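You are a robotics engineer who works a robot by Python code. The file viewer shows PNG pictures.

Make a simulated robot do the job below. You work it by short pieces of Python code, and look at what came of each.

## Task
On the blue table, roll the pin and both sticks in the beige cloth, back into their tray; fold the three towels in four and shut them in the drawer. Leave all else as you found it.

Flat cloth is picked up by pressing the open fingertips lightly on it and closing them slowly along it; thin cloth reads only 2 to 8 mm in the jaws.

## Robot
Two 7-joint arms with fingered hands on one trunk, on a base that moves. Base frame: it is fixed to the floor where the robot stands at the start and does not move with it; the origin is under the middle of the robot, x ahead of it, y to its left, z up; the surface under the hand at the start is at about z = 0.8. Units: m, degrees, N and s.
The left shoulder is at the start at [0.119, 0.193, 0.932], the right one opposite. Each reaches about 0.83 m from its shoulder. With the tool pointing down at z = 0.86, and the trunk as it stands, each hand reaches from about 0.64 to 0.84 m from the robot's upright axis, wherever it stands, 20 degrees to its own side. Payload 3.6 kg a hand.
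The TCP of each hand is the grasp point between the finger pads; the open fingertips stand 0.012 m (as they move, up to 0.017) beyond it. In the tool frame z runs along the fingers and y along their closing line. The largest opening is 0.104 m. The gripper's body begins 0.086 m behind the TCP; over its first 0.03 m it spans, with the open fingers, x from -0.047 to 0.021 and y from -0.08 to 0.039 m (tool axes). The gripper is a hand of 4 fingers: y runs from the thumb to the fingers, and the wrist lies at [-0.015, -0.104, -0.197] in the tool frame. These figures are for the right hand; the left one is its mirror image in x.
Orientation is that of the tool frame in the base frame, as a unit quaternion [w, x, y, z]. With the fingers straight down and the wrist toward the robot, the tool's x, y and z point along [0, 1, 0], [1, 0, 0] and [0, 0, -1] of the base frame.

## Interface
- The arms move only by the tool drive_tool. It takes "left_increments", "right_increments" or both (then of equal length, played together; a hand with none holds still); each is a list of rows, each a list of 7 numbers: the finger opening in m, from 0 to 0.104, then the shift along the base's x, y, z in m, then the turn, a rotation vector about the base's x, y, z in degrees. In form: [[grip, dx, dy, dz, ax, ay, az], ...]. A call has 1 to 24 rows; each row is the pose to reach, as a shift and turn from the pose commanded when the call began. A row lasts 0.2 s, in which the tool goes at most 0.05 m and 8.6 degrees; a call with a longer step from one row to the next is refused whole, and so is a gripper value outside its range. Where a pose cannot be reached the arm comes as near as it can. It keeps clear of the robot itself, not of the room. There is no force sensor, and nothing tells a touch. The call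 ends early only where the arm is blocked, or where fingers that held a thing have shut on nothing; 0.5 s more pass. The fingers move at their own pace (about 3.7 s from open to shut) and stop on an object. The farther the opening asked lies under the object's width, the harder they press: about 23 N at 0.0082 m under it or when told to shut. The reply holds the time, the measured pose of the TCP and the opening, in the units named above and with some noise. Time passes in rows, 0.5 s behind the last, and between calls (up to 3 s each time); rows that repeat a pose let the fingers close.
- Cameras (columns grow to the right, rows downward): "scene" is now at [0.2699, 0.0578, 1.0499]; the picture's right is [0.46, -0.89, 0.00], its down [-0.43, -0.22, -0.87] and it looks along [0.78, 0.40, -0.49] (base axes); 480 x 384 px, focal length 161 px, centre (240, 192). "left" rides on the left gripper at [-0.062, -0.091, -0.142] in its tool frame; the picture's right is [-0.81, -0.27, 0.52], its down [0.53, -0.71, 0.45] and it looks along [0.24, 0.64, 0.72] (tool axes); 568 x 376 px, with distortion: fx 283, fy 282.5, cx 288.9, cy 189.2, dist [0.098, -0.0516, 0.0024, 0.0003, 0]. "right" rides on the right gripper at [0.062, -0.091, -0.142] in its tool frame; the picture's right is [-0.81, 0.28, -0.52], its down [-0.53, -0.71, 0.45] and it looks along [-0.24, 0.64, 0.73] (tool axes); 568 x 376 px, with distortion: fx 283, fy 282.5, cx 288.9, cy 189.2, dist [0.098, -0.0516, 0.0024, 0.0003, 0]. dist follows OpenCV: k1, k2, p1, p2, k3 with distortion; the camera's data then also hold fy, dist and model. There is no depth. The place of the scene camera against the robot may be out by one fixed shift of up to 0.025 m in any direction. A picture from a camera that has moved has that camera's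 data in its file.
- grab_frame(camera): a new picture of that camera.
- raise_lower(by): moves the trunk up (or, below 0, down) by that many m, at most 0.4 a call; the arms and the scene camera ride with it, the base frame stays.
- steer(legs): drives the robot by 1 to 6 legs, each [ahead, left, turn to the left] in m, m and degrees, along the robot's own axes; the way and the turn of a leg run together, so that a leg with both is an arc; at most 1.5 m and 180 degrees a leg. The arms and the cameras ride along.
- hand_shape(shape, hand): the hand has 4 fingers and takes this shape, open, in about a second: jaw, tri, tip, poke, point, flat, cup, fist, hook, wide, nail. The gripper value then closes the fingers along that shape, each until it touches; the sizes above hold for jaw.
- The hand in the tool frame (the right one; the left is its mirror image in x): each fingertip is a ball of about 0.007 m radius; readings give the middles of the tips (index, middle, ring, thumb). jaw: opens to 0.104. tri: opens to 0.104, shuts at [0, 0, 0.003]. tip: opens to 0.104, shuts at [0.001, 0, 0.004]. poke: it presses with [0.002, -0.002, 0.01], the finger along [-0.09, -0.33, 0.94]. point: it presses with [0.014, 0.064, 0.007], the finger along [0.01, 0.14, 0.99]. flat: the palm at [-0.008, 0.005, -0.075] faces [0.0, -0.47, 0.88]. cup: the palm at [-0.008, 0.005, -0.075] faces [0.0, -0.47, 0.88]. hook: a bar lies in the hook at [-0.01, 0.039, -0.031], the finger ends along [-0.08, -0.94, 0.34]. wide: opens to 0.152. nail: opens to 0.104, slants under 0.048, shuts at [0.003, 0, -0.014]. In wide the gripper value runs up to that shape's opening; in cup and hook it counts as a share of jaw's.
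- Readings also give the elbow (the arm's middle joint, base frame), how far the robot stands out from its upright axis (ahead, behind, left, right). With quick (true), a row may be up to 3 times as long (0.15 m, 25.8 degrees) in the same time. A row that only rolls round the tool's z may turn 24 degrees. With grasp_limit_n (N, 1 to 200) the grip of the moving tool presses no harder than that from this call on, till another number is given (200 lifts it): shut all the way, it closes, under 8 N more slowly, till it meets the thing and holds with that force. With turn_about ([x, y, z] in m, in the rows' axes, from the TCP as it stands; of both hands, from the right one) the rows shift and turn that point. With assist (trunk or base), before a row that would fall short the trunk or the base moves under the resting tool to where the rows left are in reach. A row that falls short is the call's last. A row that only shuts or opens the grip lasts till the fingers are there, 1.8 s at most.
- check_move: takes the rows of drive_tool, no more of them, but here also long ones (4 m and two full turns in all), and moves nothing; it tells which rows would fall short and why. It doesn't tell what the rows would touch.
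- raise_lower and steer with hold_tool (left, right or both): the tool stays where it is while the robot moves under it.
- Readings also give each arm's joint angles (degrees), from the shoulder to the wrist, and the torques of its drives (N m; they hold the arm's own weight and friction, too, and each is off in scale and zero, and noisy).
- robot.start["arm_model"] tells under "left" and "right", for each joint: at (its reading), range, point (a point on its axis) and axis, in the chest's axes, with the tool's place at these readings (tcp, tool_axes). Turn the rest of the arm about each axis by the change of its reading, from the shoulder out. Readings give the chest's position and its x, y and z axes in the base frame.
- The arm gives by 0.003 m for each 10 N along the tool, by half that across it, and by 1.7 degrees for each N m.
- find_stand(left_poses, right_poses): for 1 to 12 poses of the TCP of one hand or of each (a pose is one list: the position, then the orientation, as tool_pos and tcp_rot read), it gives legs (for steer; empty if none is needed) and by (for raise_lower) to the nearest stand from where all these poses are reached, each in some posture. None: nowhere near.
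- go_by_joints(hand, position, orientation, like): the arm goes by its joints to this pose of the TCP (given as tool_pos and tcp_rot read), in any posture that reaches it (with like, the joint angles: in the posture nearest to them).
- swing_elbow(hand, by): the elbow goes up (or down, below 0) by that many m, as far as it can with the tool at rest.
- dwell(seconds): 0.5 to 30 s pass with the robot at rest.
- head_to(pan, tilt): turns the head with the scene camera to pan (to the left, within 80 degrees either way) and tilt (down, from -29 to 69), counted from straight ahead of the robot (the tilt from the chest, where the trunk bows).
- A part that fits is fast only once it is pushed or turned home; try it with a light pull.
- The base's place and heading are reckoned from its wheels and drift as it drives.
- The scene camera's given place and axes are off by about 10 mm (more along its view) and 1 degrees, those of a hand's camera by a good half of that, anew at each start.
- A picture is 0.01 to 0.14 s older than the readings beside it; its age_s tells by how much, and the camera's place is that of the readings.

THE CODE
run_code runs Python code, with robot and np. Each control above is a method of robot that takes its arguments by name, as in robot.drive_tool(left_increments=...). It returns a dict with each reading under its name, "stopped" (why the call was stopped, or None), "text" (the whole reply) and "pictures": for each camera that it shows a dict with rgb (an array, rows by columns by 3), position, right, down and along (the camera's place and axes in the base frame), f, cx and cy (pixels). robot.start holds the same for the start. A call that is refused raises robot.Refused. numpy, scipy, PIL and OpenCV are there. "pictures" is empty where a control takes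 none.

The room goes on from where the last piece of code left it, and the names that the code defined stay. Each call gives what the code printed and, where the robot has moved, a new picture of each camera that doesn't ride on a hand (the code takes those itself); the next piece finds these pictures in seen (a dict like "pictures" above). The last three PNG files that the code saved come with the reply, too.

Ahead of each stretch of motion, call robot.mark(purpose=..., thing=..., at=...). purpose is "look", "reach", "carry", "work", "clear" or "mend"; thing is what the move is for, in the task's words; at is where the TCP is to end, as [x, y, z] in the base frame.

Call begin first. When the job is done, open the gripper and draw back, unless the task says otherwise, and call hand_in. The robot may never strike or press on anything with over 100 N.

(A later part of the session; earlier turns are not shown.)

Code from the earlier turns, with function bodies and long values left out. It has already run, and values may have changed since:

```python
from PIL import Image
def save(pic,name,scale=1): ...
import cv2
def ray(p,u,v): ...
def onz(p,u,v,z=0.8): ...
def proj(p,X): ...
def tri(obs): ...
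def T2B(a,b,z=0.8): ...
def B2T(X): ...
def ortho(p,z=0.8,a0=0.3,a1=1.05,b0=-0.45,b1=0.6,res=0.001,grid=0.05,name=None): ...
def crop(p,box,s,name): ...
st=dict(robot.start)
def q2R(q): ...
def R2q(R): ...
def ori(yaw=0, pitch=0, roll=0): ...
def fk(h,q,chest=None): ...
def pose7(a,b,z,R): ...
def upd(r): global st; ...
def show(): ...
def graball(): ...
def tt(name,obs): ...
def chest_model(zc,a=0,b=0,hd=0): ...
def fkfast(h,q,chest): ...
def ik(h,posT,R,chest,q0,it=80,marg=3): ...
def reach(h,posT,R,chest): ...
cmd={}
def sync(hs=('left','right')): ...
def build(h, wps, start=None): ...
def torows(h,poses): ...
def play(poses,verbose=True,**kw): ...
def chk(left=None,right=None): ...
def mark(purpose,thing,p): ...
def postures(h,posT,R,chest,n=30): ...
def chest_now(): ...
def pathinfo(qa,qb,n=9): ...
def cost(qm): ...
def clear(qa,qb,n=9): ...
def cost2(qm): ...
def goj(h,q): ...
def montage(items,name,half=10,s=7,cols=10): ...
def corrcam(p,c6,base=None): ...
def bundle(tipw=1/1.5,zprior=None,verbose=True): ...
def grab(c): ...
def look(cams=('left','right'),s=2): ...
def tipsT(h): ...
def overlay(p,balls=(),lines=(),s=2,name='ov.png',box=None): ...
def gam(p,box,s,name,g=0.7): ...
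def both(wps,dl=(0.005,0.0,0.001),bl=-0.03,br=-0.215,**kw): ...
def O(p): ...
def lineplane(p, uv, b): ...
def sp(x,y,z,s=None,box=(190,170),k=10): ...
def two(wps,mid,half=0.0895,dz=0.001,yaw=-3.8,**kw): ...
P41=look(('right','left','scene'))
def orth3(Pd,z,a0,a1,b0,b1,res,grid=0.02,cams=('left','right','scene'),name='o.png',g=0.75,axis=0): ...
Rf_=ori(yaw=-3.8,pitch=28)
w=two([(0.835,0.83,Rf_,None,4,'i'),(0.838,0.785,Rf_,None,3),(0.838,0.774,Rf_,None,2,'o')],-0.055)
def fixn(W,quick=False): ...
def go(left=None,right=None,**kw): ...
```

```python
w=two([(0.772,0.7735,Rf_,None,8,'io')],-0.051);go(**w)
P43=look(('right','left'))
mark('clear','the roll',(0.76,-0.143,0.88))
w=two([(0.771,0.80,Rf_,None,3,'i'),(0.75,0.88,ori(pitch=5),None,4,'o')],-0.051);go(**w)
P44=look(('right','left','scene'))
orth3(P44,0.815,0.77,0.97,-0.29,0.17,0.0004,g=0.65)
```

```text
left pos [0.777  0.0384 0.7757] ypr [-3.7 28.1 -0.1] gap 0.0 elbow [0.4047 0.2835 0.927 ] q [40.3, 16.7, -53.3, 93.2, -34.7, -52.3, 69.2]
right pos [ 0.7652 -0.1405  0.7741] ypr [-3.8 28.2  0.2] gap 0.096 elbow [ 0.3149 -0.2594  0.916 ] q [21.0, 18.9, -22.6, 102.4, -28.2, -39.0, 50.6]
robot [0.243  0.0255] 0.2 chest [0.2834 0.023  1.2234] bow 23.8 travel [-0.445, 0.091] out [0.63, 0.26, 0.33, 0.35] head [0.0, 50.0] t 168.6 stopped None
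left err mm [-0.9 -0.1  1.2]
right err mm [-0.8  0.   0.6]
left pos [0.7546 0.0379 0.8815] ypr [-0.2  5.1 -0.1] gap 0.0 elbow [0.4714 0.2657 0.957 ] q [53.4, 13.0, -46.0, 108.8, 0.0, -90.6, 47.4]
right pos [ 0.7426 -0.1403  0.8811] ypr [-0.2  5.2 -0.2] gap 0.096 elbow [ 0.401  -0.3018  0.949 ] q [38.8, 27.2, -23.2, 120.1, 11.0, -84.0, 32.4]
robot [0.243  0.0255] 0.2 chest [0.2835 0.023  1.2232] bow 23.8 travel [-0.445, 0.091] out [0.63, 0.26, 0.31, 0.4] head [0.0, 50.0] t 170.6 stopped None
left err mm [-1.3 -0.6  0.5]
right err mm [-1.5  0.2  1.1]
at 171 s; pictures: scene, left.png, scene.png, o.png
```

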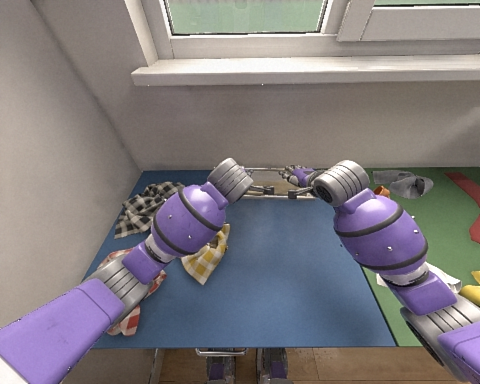

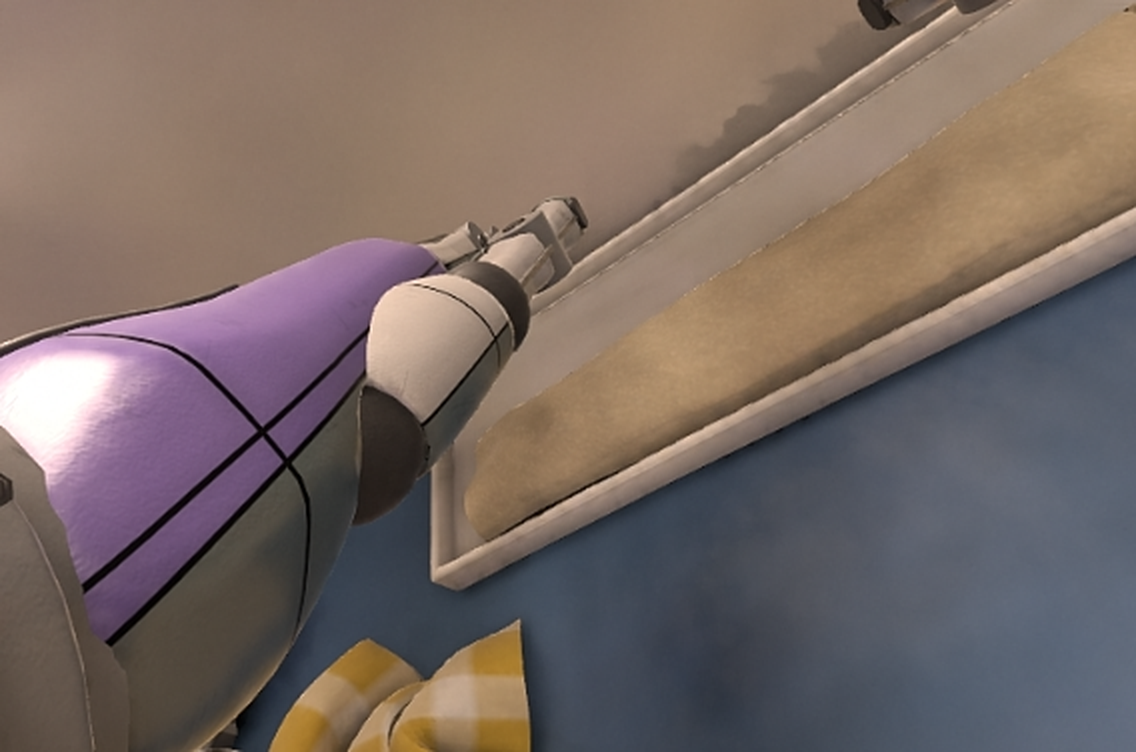

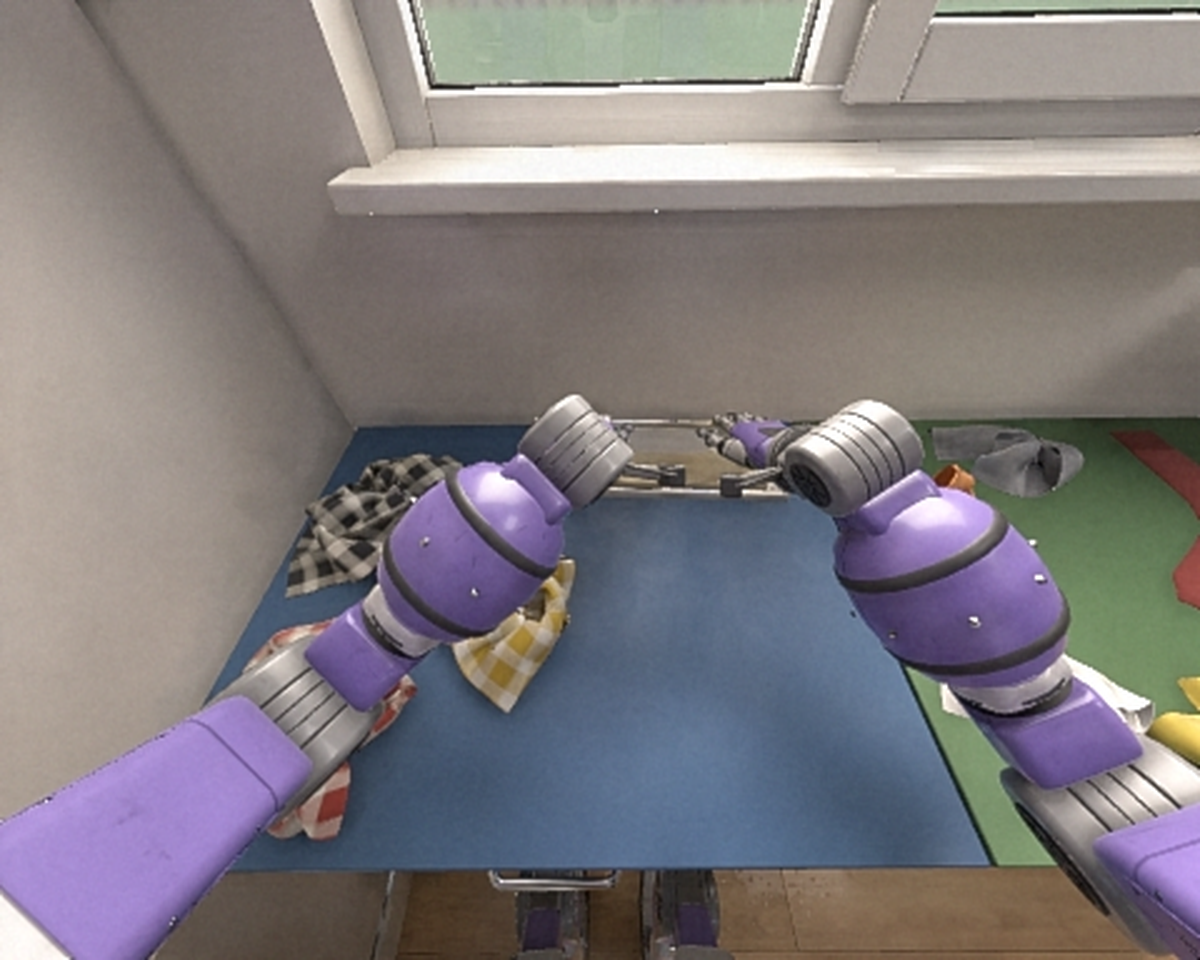

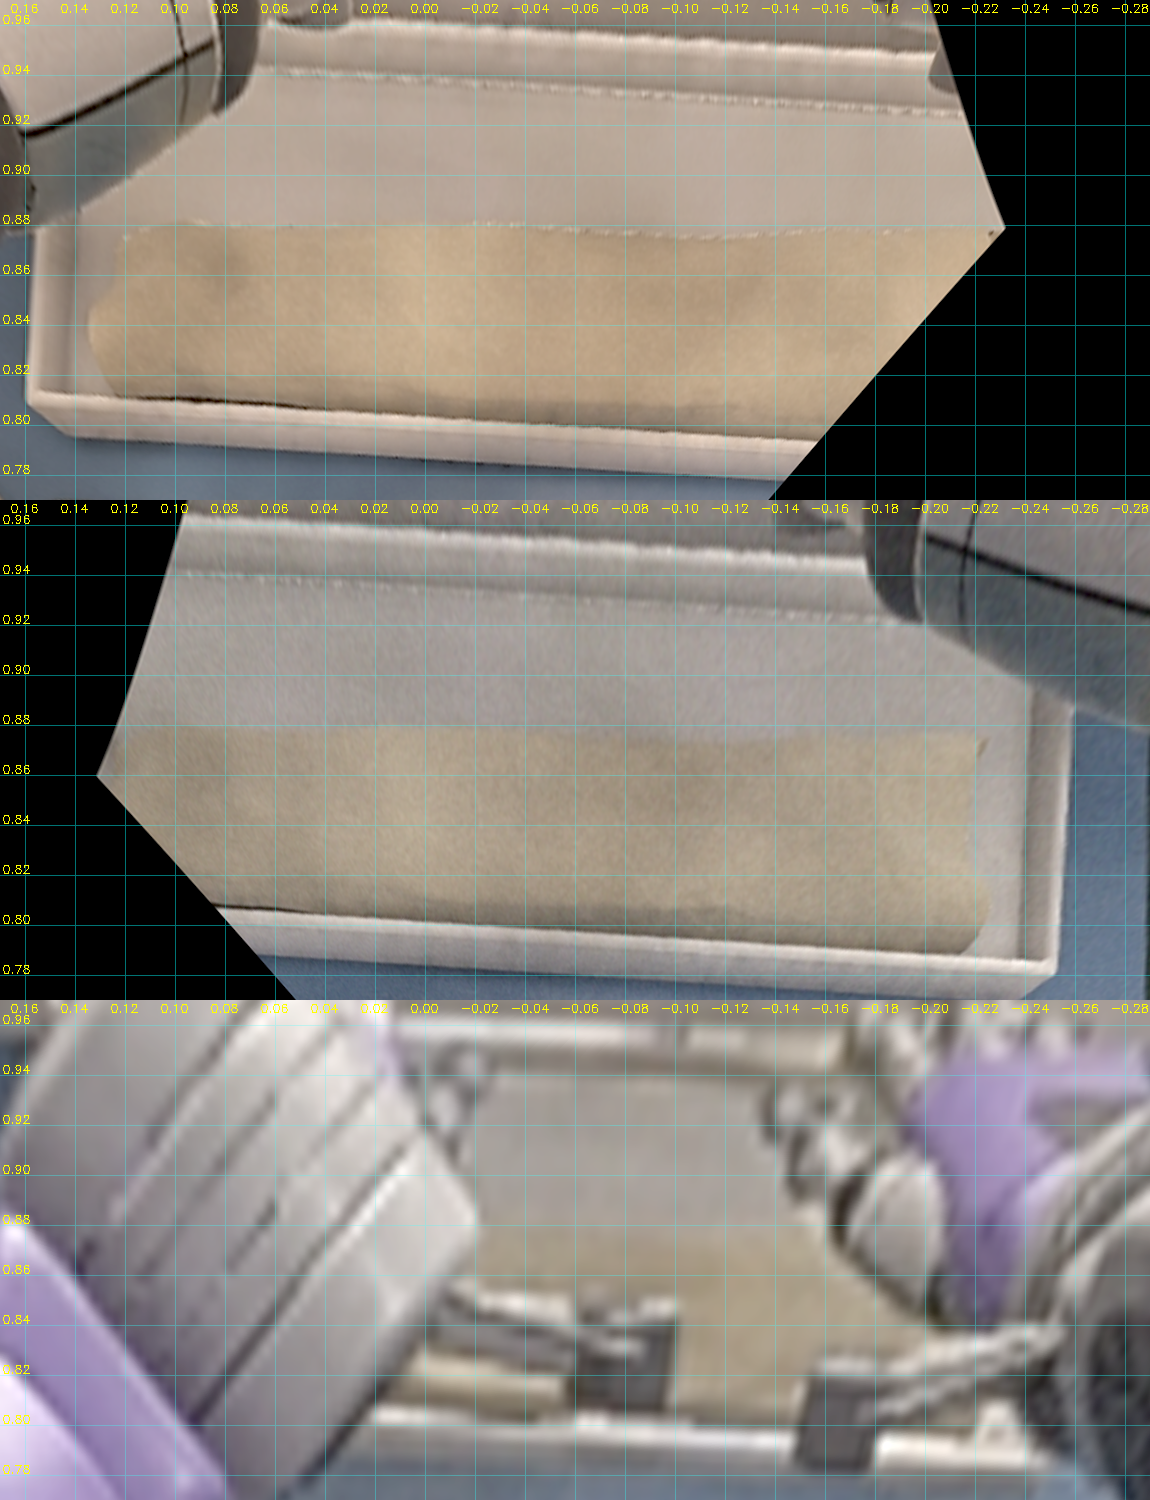

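```python
mark('reach','yellow towel',(0.50,0.135,0.93))
r=upd(robot.steer(legs=[[-0.14,-0.03,0]]));sync()
for hh in ['left','right']: r=upd(robot.hand_shape(shape='jaw',hand=hh))
cmd['left'][2]=cmd['right'][2]=0.104
go(left=[((0.55,0.06,0.94),ori(),0.06,4,'i'),((0.50,0.16,0.96),ori(),0.06,4,'o')],right=[((0.57,-0.19,0.93),ori(yaw=15),0.06,4,'i'),((0.53,-0.17,0.98),ori(yaw=35),0.06,4,'o')])
P45=look(('right','left'));P45['scene']=grab('scene')
orth3(P45,0.81,0.45,0.87,-0.02,0.3,0.0007,cams=('left','right'),axis=1,g=0.9)
```

```text
left pos [0.5    0.1596 0.9605] ypr [0.  0.3 0. ] gap 0.0605 elbow [0.2628 0.353  0.971 ] q [41.1, 34.3, -21.2, 144.1, 23.2, -109.0, 41.7]
right pos [ 0.5295 -0.17    0.9805] ypr [35.2  0.1 -0.2] gap 0.0611 elbow [ 0.2824 -0.3954  1.001 ] q [46.1, 40.2, -13.1, 132.7, 53.4, -94.3, 9.9]
robot [ 0.1044 -0.0065] 0.3 chest [ 0.1431 -0.0075  1.2228] bow 23.9 travel [-0.445, 0.091] out [0.5, 0.26, 0.43, 0.46] head [0.0, 50.0] t 176.4 stopped None
left err mm [ 0.  -0.4  0.5]
right err mm [-0.5  0.   0.5]
at 176 s; pictures: scene, right.png, left.png, o.png
```

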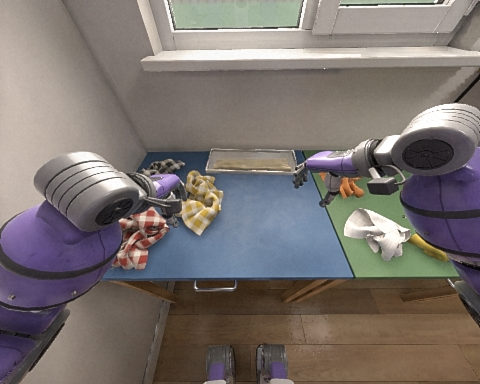

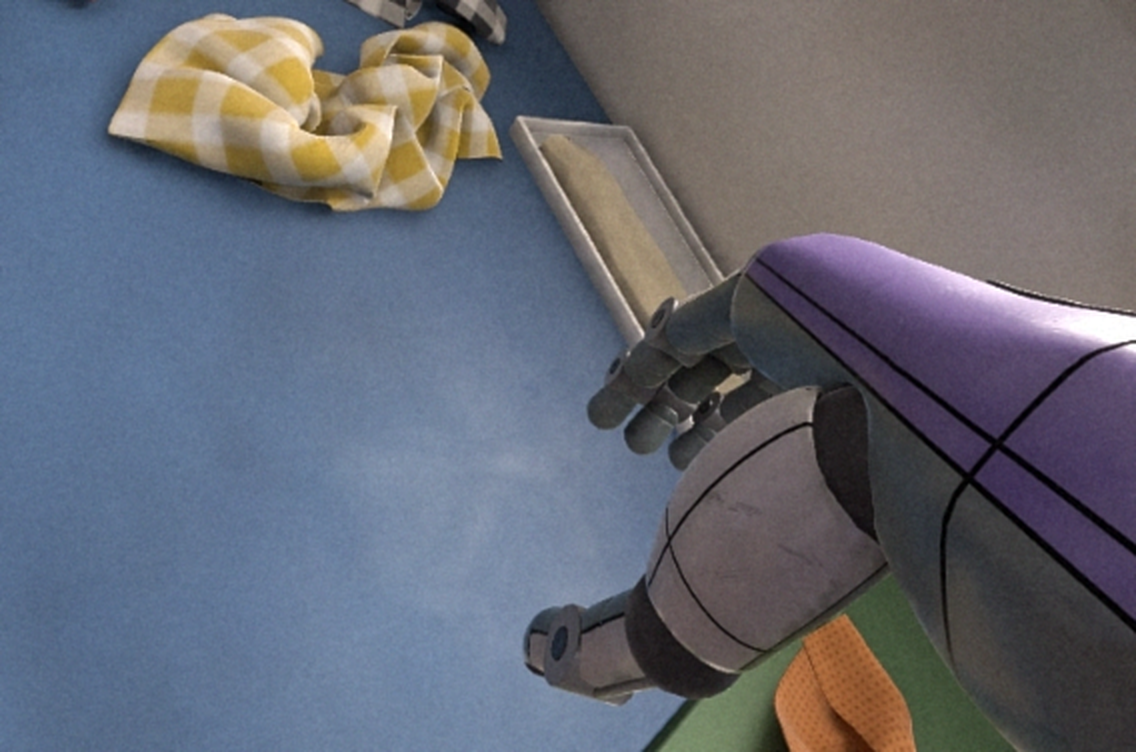

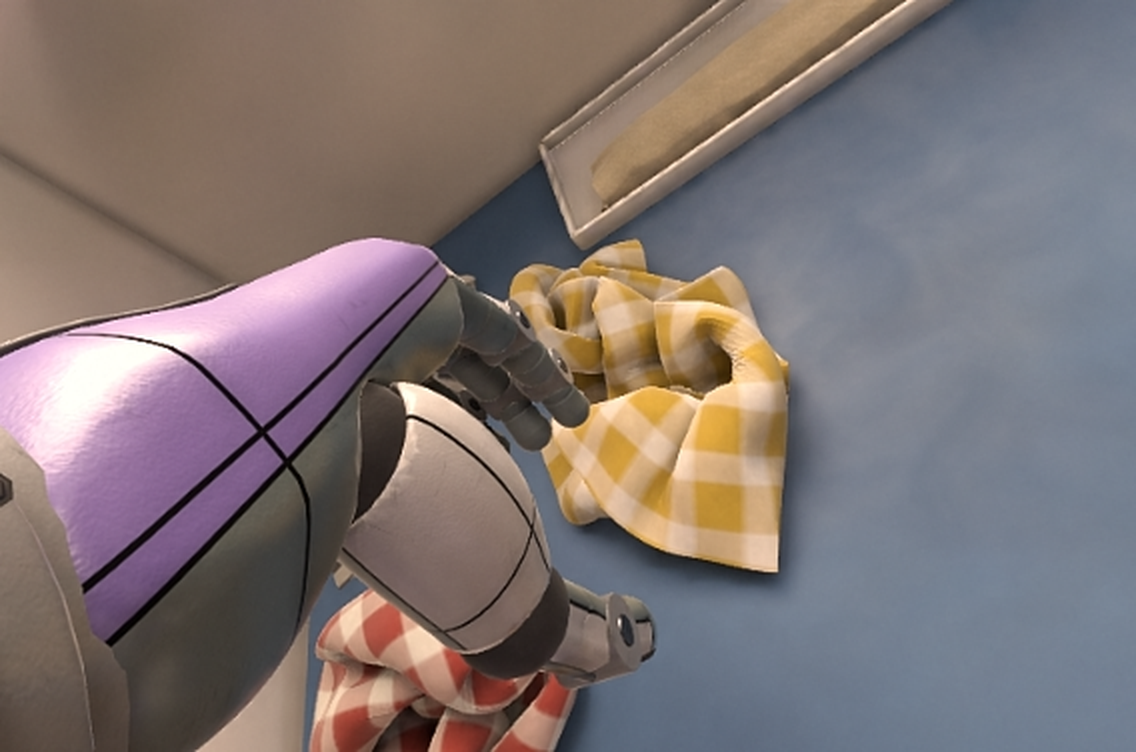

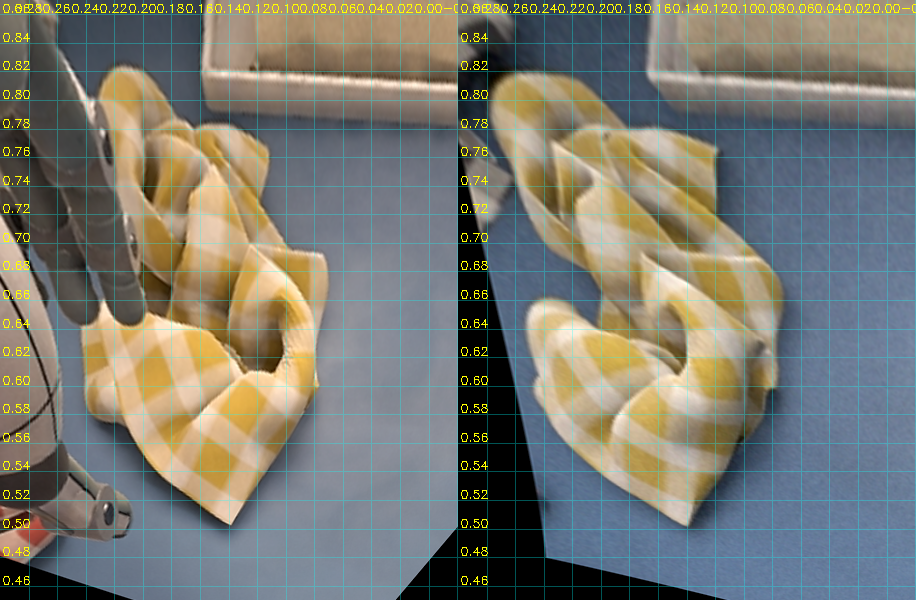

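```python
def T2(name,Pd,**uv):
    return tt(name,[(Pd[c],u[0]/k,u[1]/k) for c,u in uv.items() for k in [2.0 if c!='scene' else 2.5]])
T2('A',P45,left=(778,572),right=(108,131))
T2('far corner',P45,left=(640,240),right=(501,157))
def epi(pa,uva,pb,zr=(0.797,0.90),half=7):
    # find height of the surface point seen at uva in pa by matching ortho patches with pb
    best=[]
    for z in np.arange(zr[0],zr[1],0.001):
        X=B2T(onz(pa,*uva,z)); g=np.linspace(-1,1,2*half+1)*0.018; A,Bb=np.meshgrid(X[0]+g,X[1]+g,indexing='ij'); W=T2B(A,Bb,z); v=[]
        for p in (pa,pb):
            uv=(proj(p,W)-0.5).astype(np.float32); im=cv2.remap(np.asarray(p['rgb']).astype(np.float32),uv[...,0],uv[...,1],cv2.INTER_LINEAR)
            f=im[...,2]/(im.sum(-1)+1); f=f-f.mean(); v.append(f/(np.linalg.norm(f)+1e-9))
        best.append(((v[0]*v[1]).sum(),X))
    return max(best,key=lambda t:t[0])
for uv in [(745,545),(700,535),(745,475),(690,470),(765,410)]:
    print(uv,epi(P45['left'],(uv[0]/2,uv[1]/2),P45['right']))
```

```text
A [0.5016 0.1381 0.8121] [0.0001 0.0001]
far corner [0.7554 0.1106 0.8178] [0.0017 0.0017]
(745, 545) (np.float32(0.7975293), array([0.5196, 0.1462, 0.812 ]))
(700, 535) (np.float32(0.7589902), array([0.5278, 0.1611, 0.829 ]))
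(745, 475) (np.float32(0.61787254), array([0.5412, 0.1263, 0.835 ]))
(690, 470) (np.float32(0.8053448), array([0.5565, 0.1492, 0.838 ]))
(765, 410) (np.float32(0.5953125), array([0.5812, 0.1017, 0.809 ]))
at 176 s; pictures: none, as the robot has not moved
```

```python
def thumb_tcp(t,R,g):
    off=B2T(R.apply([0,-(g/2+0.0072),0.003])); return np.array(t,float)-off
def finger_tcp(t,R,g):
    off=B2T(R.apply([0,(g/2+0.0072),0.004])); return np.array(t,float)-off
def close_on_thumb(t,R,g0,t1=None,step=0.005):
    n=int(np.ceil((g0-0.012)/step)); w=[]; t=np.array(t,float); t1=t if t1 is None else np.array(t1,float)
    for i in range(1,n+1):
        g=g0+(0.012-g0)*i/n; w.append((thumb_tcp(t+(t1-t)*i/n,R,min(g0,g+0.004)),R,g,1))
    w.append((thumb_tcp(t1,R,0.008),R,0.0,1)); w.append((thumb_tcp(t1,R,0.002),R,0.0,1)); w.append((None,None,0.0,1)); return w
def pair(Pd,name='p.png',s=1.25,cams=('left','right')):
    ims=[cv2.resize(np.asarray(Pd[c]['rgb']).astype(np.uint8),None,fx=s,fy=s,interpolation=cv2.INTER_CUBIC) for c in cams]
    H=max(i.shape[0] for i in ims); ims=[np.pad(i,((0,H-i.shape[0]),(0,0),(0,0))) for i in ims]
    Image.fromarray(np.hstack(ims)).save(name)
def brief():
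    for h in ['left','right']:
        print(h,B2T(st[h+'_tool_pos']),'gap',st[h+'_finger_gap'],'err',(1000*(B2T(st[h+'_tool_pos'])-cmd[h][0])).round(1),'elb',B2T(st[h+'_elbow']).round(2))
RA=ori(yaw=5,pitch=35);g=0.05
mark('reach','yellow towel',thumb_tcp((0.512,0.139,0.809),RA,0.0))
w=[(thumb_tcp((0.47,0.135,0.86),RA,g),RA,g,4,'i'),(thumb_tcp((0.478,0.136,0.809),RA,g),RA,g,3,'o'),(thumb_tcp((0.512,0.139,0.809),RA,g),RA,g,4,'o')]
go(left=w,verbose=False);brief();print(tipsT('left'))
Q=graball();pair(Q)
```

```text
left [0.5001 0.1597 0.9605] gap 0.0486 err [-36.5  18.6 130.6] elb [0.26 0.35 0.97]
right [ 0.5293 -0.1703  0.98  ] gap 0.0611 err [-0.7 -0.3  0. ] elb [ 0.28 -0.4   1.  ]
[[0.5313 0.1536 0.9571]
 [0.5321 0.1707 0.9571]
 [0.5338 0.1868 0.9601]
 [0.4707 0.1604 0.9571]]
at 177 s; pictures: scene, p.png
```

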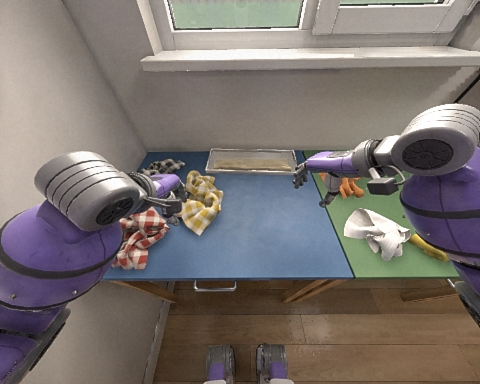

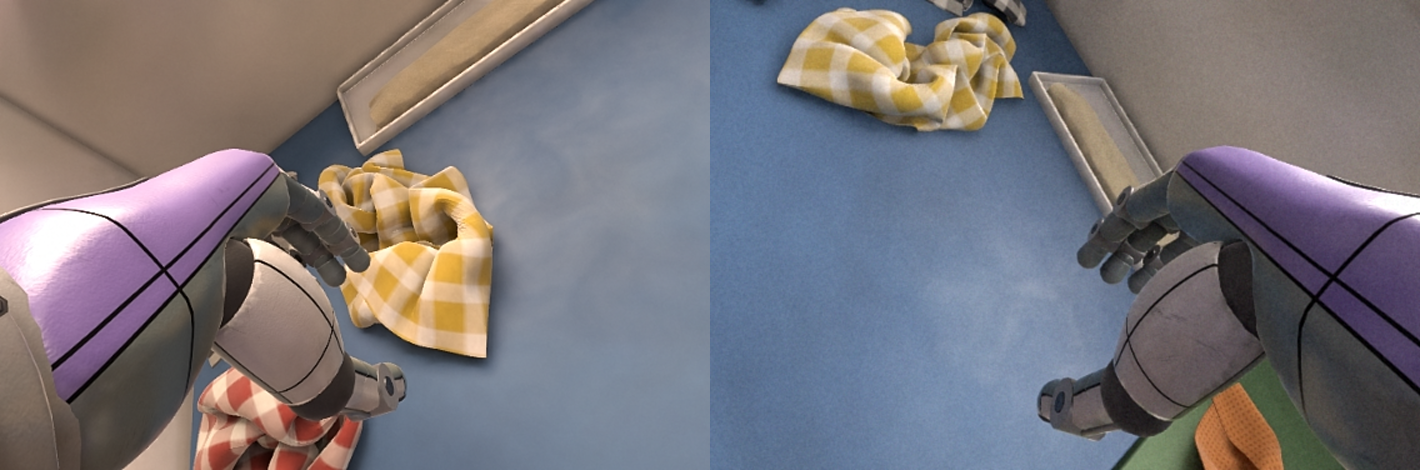

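```python
_play=play
LAST={}
def play(poses,verbose=False,**kw):
    n=max(len(v) for v in poses.values())
    for h in poses: poses[h]=list(poses[h])+[poses[h][-1]]*(n-len(poses[h]))
    if kw.pop('check',True):
        idx=list(range(n)) if n<=24 else list(np.linspace(0,n-1,24).round().astype(int))
        c=robot.check_move(**{h+'_increments':torows(h,[poses[h][i] for i in idx]) for h in poses})
        if not c['text'].startswith('every row is in reach'):
            print('CHECK:',c['text'][:700]); raise RuntimeError('not in reach, nothing moved')
    for k in range(0,n,24):
        args={h+'_increments':torows(h,poses[h][k:k+24]) for h in poses}
        r=upd(robot.drive_tool(**args,**kw)); LAST['r']=r
        for h in poses: cmd[h]=list(poses[h][k:k+24][-1])
        bad=any(np.linalg.norm(B2T(st[h+'_tool_pos'])-cmd[h][0])>0.02 for h in poses)
        extra=[l for l in r['text'].split('\n') if not any(l.startswith(x) for x in ('clock','left_','right_','trunk','robot x','stands','chest','head pan'))]
        if extra: print('NOTE',extra)
        if r['stopped'] or bad:
            print('STOPPED',r['stopped']); sync(list(poses)); brief(); raise RuntimeError('stopped')
    if verbose: show()
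    return r
sync(['left']);cmd['left'][2]=0.05
w=[((0.515,0.145,0.91),ori(yaw=2,pitch=8),g,3,'i'),(thumb_tcp((0.475,0.135,0.84),RA,g),RA,g,4),(thumb_tcp((0.478,0.136,0.809),RA,g),RA,g,2,'o'),(thumb_tcp((0.512,0.139,0.809),RA,g),RA,g,4,'o')]
go(left=w);brief();print(tipsT('left'))
Q=graball();pair(Q)
```

```text
NOTE ["left joints allow a turn about the tool's z of: [310.0, -50.0]"]
left [0.5349 0.1404 0.8316] gap 0.0496 err [-1.6 -0.8  1.7] elb [0.12 0.33 0.94]
right [ 0.5289 -0.1703  0.9801] gap 0.0611 err [-1.1 -0.3  0.1] elb [ 0.28 -0.4   1.  ]
[[0.5646 0.137  0.8463]
 [0.5617 0.1541 0.8476]
 [0.5605 0.1697 0.8505]
 [0.5108 0.138  0.8108]]
at 180 s; pictures: scene, p.png
```

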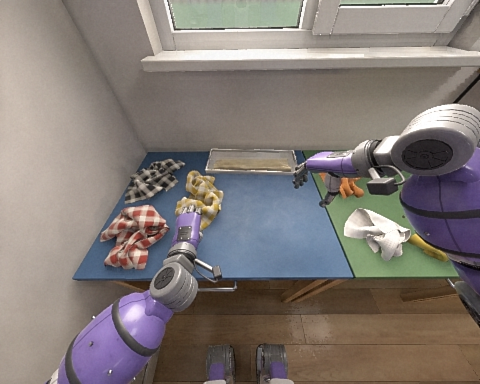

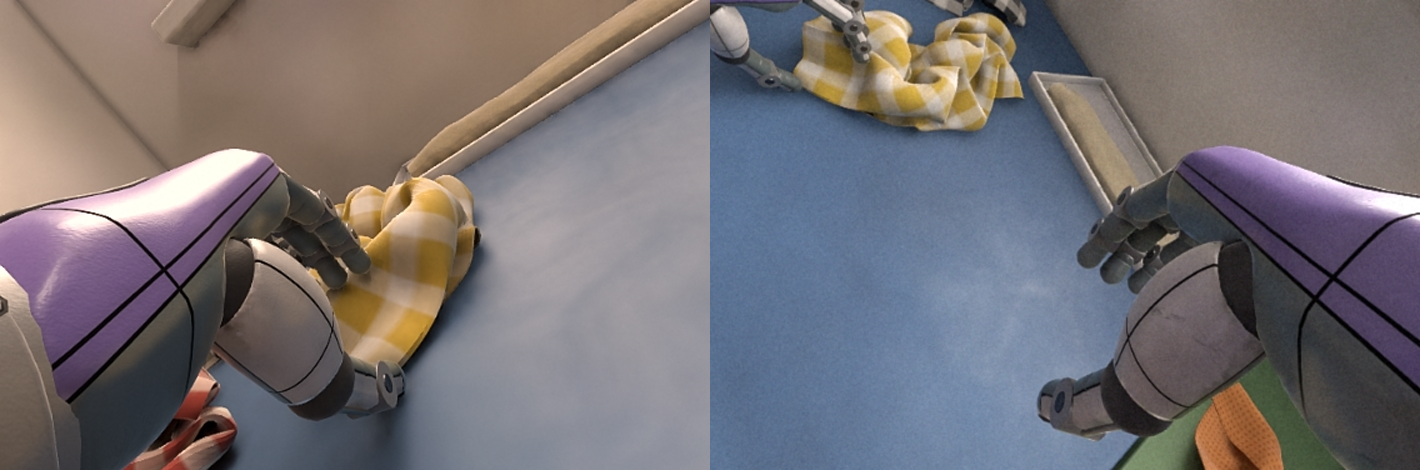

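```python
def close_path(t,yaw,p0,p1,g0,t1=None,step=0.005,roll=0):
    n=int(np.ceil((g0-0.012)/step)); w=[]; t=np.array(t,float); t1=t if t1 is None else np.array(t1,float)
    for i in range(1,n+1):
        g=g0+(0.012-g0)*i/n; R=ori(yaw,p0+(p1-p0)*min(1,1.6*i/n),roll); w.append((thumb_tcp(t+(t1-t)*i/n,R,min(g0,g+0.004)),R,g,1))
    w.append((thumb_tcp(t1,R,0.008),R,0.0,1)); w.append((thumb_tcp(t1,R,0.002),R,0.0,1)); w.append((None,None,0.0,2)); return w
go(left=close_path((0.512,0.139,0.809),5,35,12,0.05,t1=(0.516,0.139,0.808)),grasp_limit_n=14);brief();print(tipsT('left'))
Q0=graball()
mark('carry','yellow towel',(0.58,0.03,1.25))
go(left=[((0.53,0.135,0.87),ori(5,15),0.0,4,'i')]);brief();print(st['left_fingertips'])
Q=graball();pair(Q)
```

```text
NOTE ["left joints allow a turn about the tool's z of: [300.0, -100.0]"]
left [0.5235 0.1399 0.8136] gap 0.008 err [0.1 0.2 1. ] elb [0.17 0.34 0.94]
right [ 0.5292 -0.1702  0.98  ] gap 0.0611 err [-0.8 -0.2  0. ] elb [ 0.28 -0.4   1.  ]
[[0.5347 0.134  0.8119]
 [0.5318 0.1513 0.8134]
 [0.5274 0.1674 0.8149]
 [0.5207 0.1382 0.813 ]]
NOTE ["left joints allow a turn about the tool's z of: [300.0, -90.0]"]
left [0.5303 0.1351 0.87  ] gap 0.0048 err [0.3 0.1 0. ] elb [0.19 0.34 0.94]
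right [ 0.5294 -0.1703  0.98  ] gap 0.0611 err [-0.6 -0.3  0. ] elb [ 0.28 -0.4   1.  ]
[[-0.0069, 0.0085, 0.0042], [0.0108, 0.0072, 0.003], [0.0267, 0.0046, 0.0003], [-0.0005, -0.0027, 0.0001]]
at 184 s; pictures: scene, p.png
```

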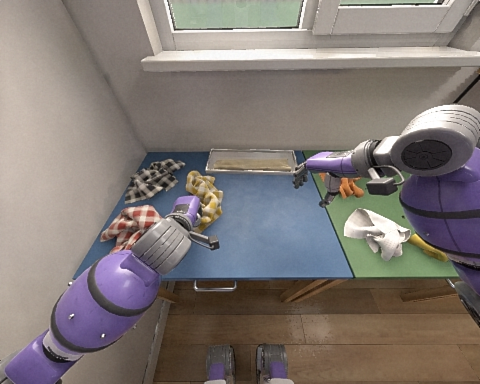

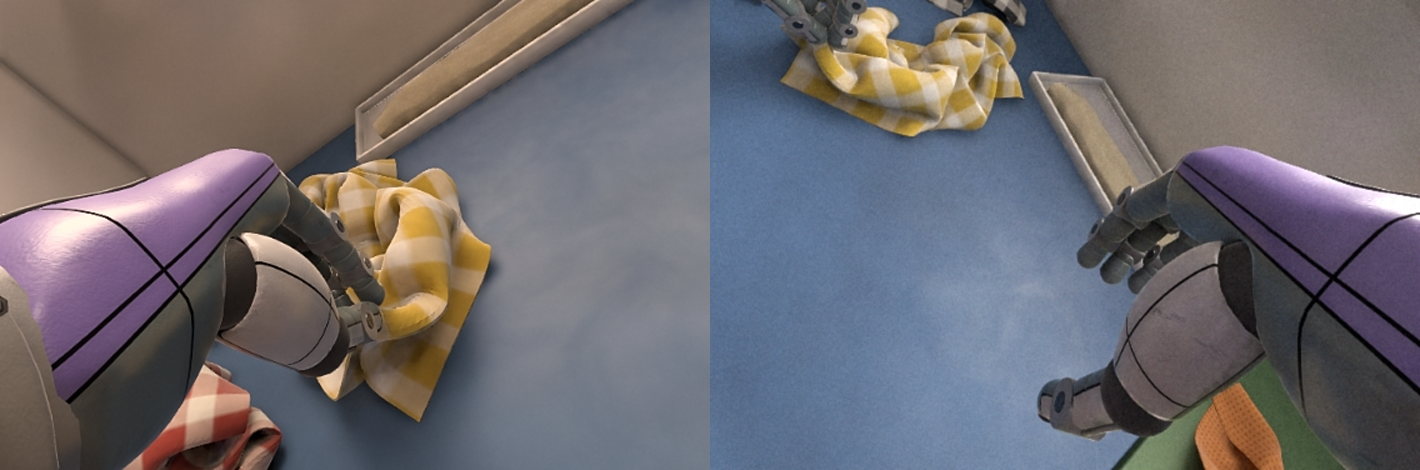

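```python
def play_note_filter(): pass
import re
_src_prefix=('clock','left_','right_','trunk','robot x','stands','chest','head pan','left joints allow','right joints allow')
def play(poses,verbose=False,**kw):
    n=max(len(v) for v in poses.values())
    for h in poses: poses[h]=list(poses[h])+[poses[h][-1]]*(n-len(poses[h]))
    if kw.pop('check',True):
        idx=list(range(n)) if n<=24 else list(np.linspace(0,n-1,24).round().astype(int))
        c=robot.check_move(**{h+'_increments':torows(h,[poses[h][i] for i in idx]) for h in poses})
        if not c['text'].startswith('every row is in reach'):
            print('CHECK:',c['text'][:700]); raise RuntimeError('not in reach, nothing moved')
    for k in range(0,n,24):
        args={h+'_increments':torows(h,poses[h][k:k+24]) for h in poses}
        r=upd(robot.drive_tool(**args,**kw)); LAST['r']=r
        for h in poses: cmd[h]=list(poses[h][k:k+24][-1])
        bad=any(np.linalg.norm(B2T(st[h+'_tool_pos'])-cmd[h][0])>0.02 for h in poses)
        extra=[l for l in r['text'].split('\n') if not any(l.startswith(x) for x in _src_prefix)]
        if extra: print('NOTE',extra)
        if r['stopped'] or bad:
            print('STOPPED',r['stopped']); sync(list(poses)); brief(); raise RuntimeError('stopped')
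    if verbose: show()
    return r
go(left=[((0.60,0.12,0.95),ori(0,25),None,3,'i'),((0.64,0.10,1.07),ori(-5,40),None,5,'o')]);brief()
Q=graball();pair(Q);gam(Q['scene'],(150,100,300,260),5,'z.png',g=0.9);
```

```text
left [0.6403 0.1006 1.0703] gap 0.0048 err [0.3 0.6 0.3] elb [0.31 0.32 0.98]
right [ 0.5295 -0.1702  0.98  ] gap 0.0611 err [-0.5 -0.2  0. ] elb [ 0.28 -0.4   1.  ]
at 187 s; pictures: scene, p.png, z.png
```

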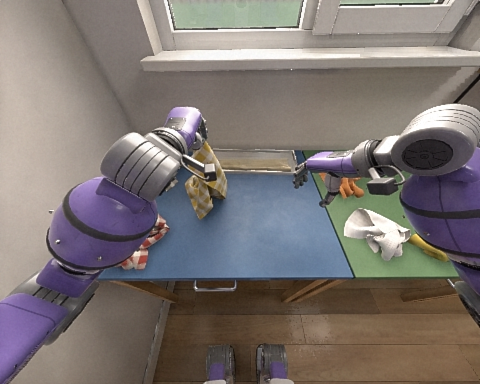

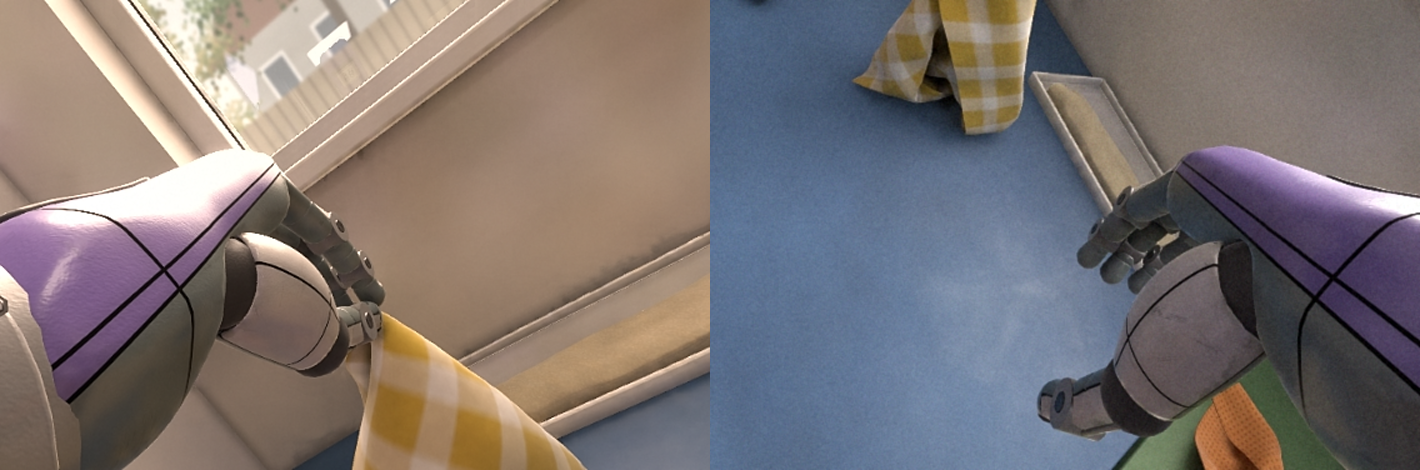

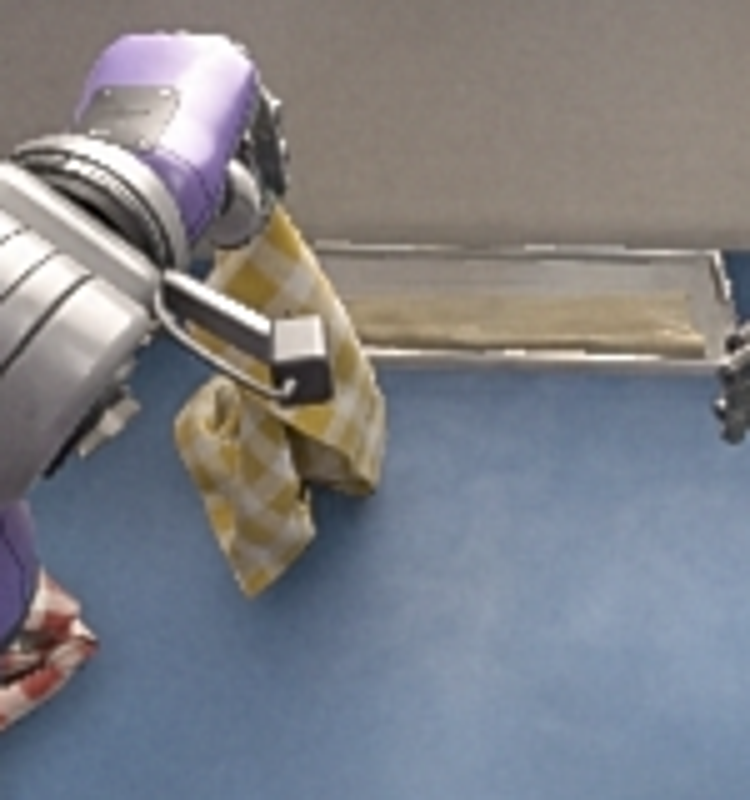

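```python
Image.fromarray(np.hstack([gam(Q['right'],(95,0,275,130),5,None,g=0.8),gam(Q['scene'],(175,135,240,225),650/90,None,g=0.9)])).save('z.png')
tt('B',[(Q['right'],(965-710)/1.25,133/1.25),(Q['scene'],150+375/5,100+492/5)])
tt('C',[(Q['right'],(853-710)/1.25,80/1.25),(Q['scene'],150+250/5,100+596/5)])
```

```text
B [0.6422 0.061  0.8221] [0.0009 0.0009]
C [0.565  0.146  0.8077] [0.0002 0.0002]
at 187 s; pictures: z.png
```

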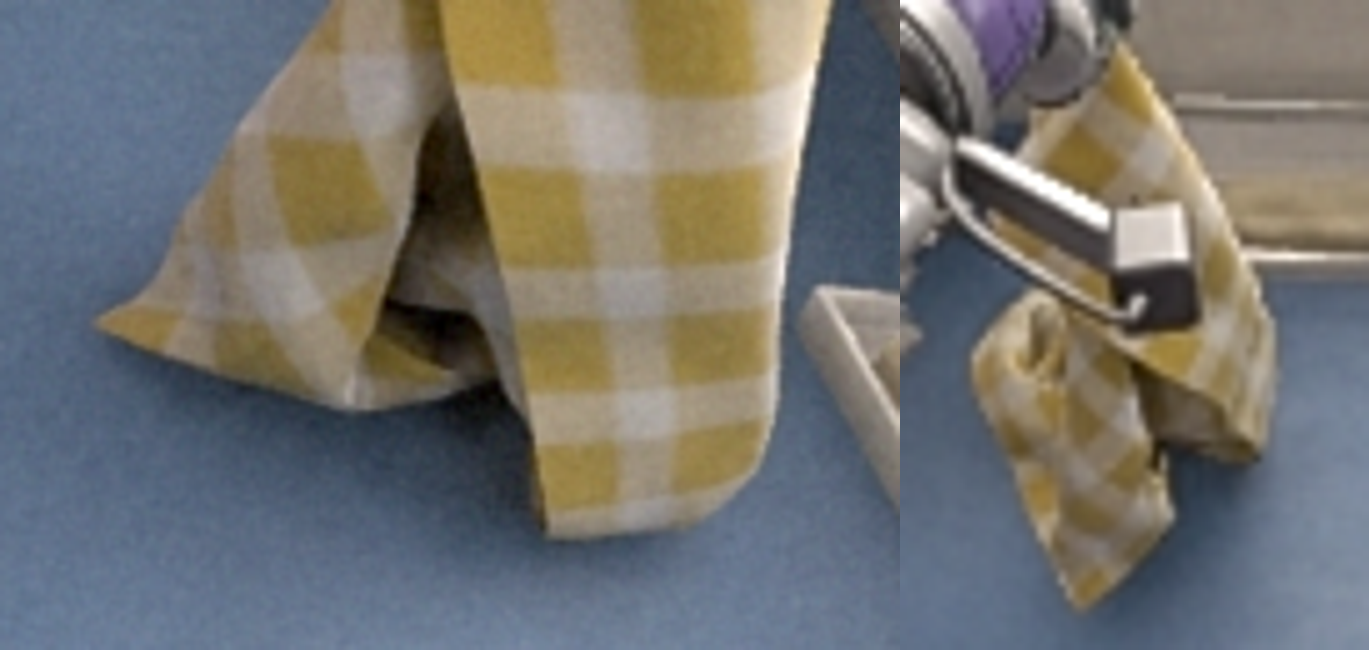

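```python
go(left=[((0.63,0.07,1.26),ori(-10,60),None,7,'io')],right=[((0.56,-0.15,1.0),ori(50,35),0.07,7,'io')]);brief()
Q=graball();pair(Q);gam(Q['scene'],(160,40,300,240),4.5,'z.png',g=0.9);
```

```text
left [0.6301 0.0704 1.26  ] gap 0.0042 err [0.1 0.4 0. ] elb [0.39 0.29 1.04]
right [ 0.5592 -0.1498  1.0002] gap 0.071 err [-0.8  0.2  0.2] elb [ 0.2  -0.38  0.96]
at 190 s; pictures: scene, p.png, z.png
```

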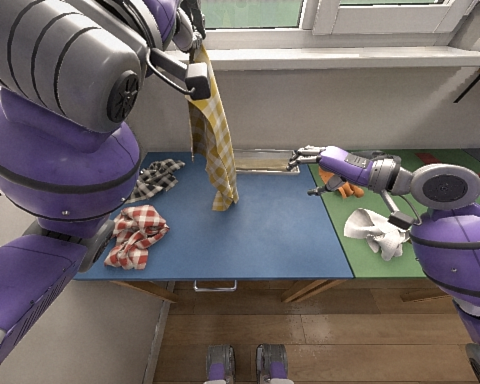

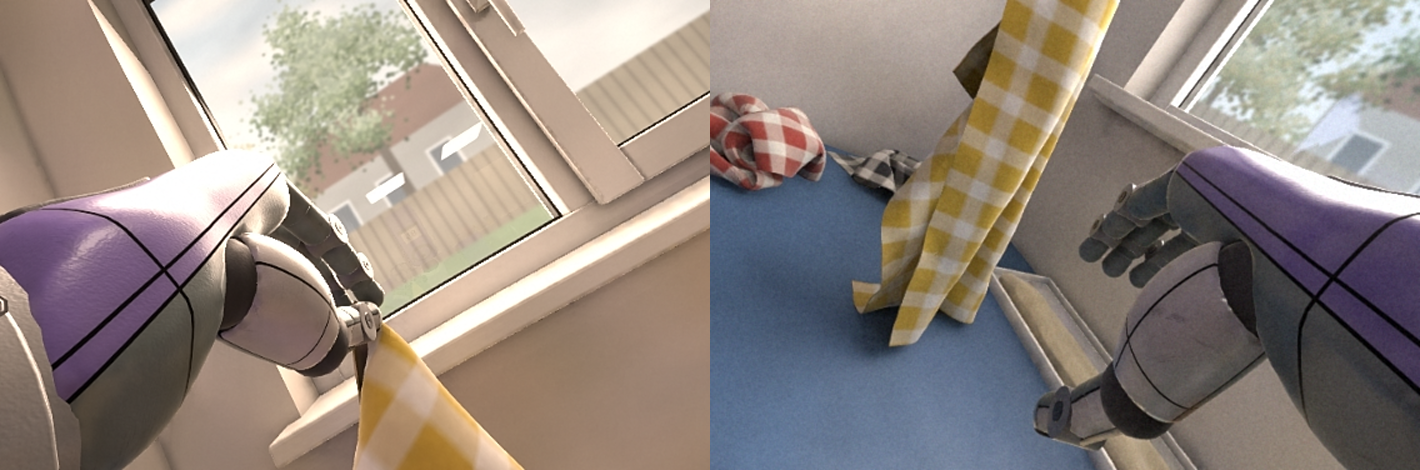

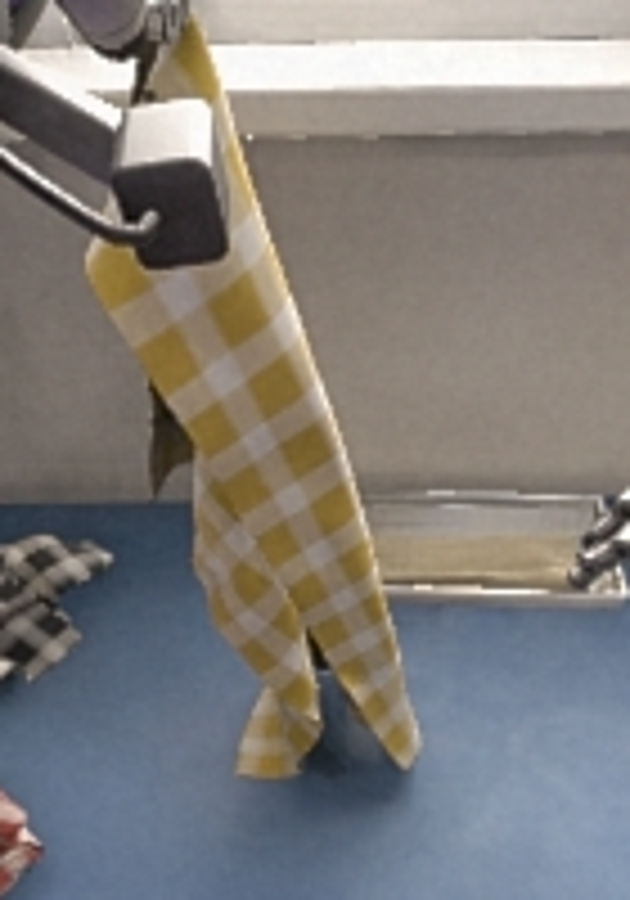

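```python
def pr(x,y): return ((x-710)/1.25,y/1.25)
def pl(x,y): return (x/1.25,y/1.25)
def ps(x,y,box=(160,40),k=4.5): return (box[0]+x/k,box[1]+y/k)
Bc=tt('B',[(Q['right'],*pr(891,346)),(Q['scene'],*ps(408,772))])
Dc=tt('D',[(Q['right'],*pr(953,70)),(Q['scene'],*ps(157,497))])
Cc=tt('C',[(Q['right'],*pr(852,283)),(Q['scene'],*ps(237,773))])
print(np.linalg.norm(Bc-cmd['left'][0]),np.linalg.norm(Dc-cmd['left'][0]),np.linalg.norm(Cc-cmd['left'][0]),B2T(Q['right']['position']))
gam(Q['right'],(90,0,340,290),3.5,'z.png',g=0.7);
```

```text
B [ 0.5686 -0.0297  0.8541] [0.0059 0.0059]
D [0.5918 0.1131 1.0581] [0.0119 0.0119]
C [0.5969 0.1051 0.8062] [0.0012 0.0012]
0.42243095307885997 0.20995269964018992 0.45631667199379383 [ 0.4147 -0.2185  1.065 ]
at 190 s; pictures: z.png
```

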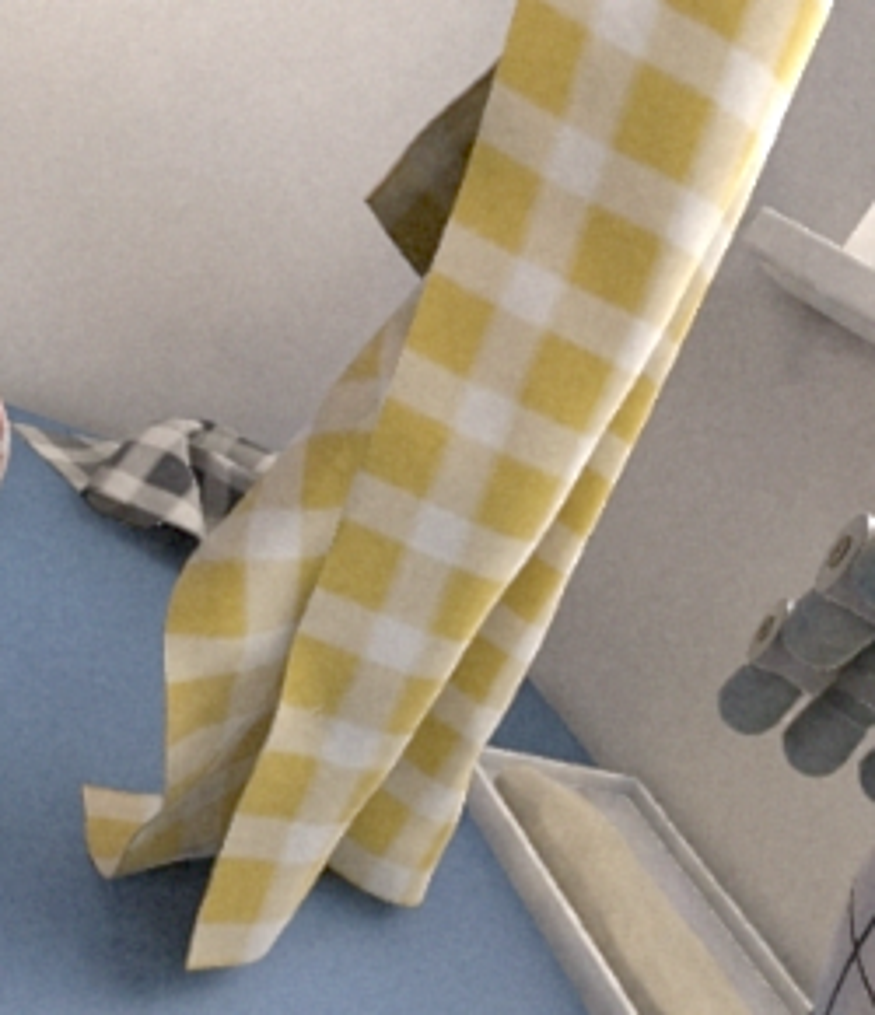

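```python
Q=graball()
mark('work','yellow towel',(0.70,0.19,1.06))
go(left=[((0.62,0.06,1.21),ori(-10,55),None,3,'i'),((0.69,0.19,1.06),ori(-15,40),None,8,'o')],right=[((0.54,-0.15,0.98),ori(35,20),0.04,3,'i'),((0.52,-0.09,0.92),ori(20,5),0.04,8,'o')]);brief()
Q=graball();pair(Q);orth3(Q,0.803,0.45,0.80,-0.15,0.25,0.0007,grid=0.05,cams=('right','scene'),axis=1,g=0.9)
```

```text
left [0.6901 0.1908 1.059 ] gap 0.0038 err [ 0.1  0.8 -1. ] elb [0.28 0.41 1.03]
right [ 0.5191 -0.0902  0.9206] gap 0.0406 err [-0.9 -0.2  0.6] elb [ 0.24 -0.3   0.93]
at 197 s; pictures: scene, p.png, o.png
```

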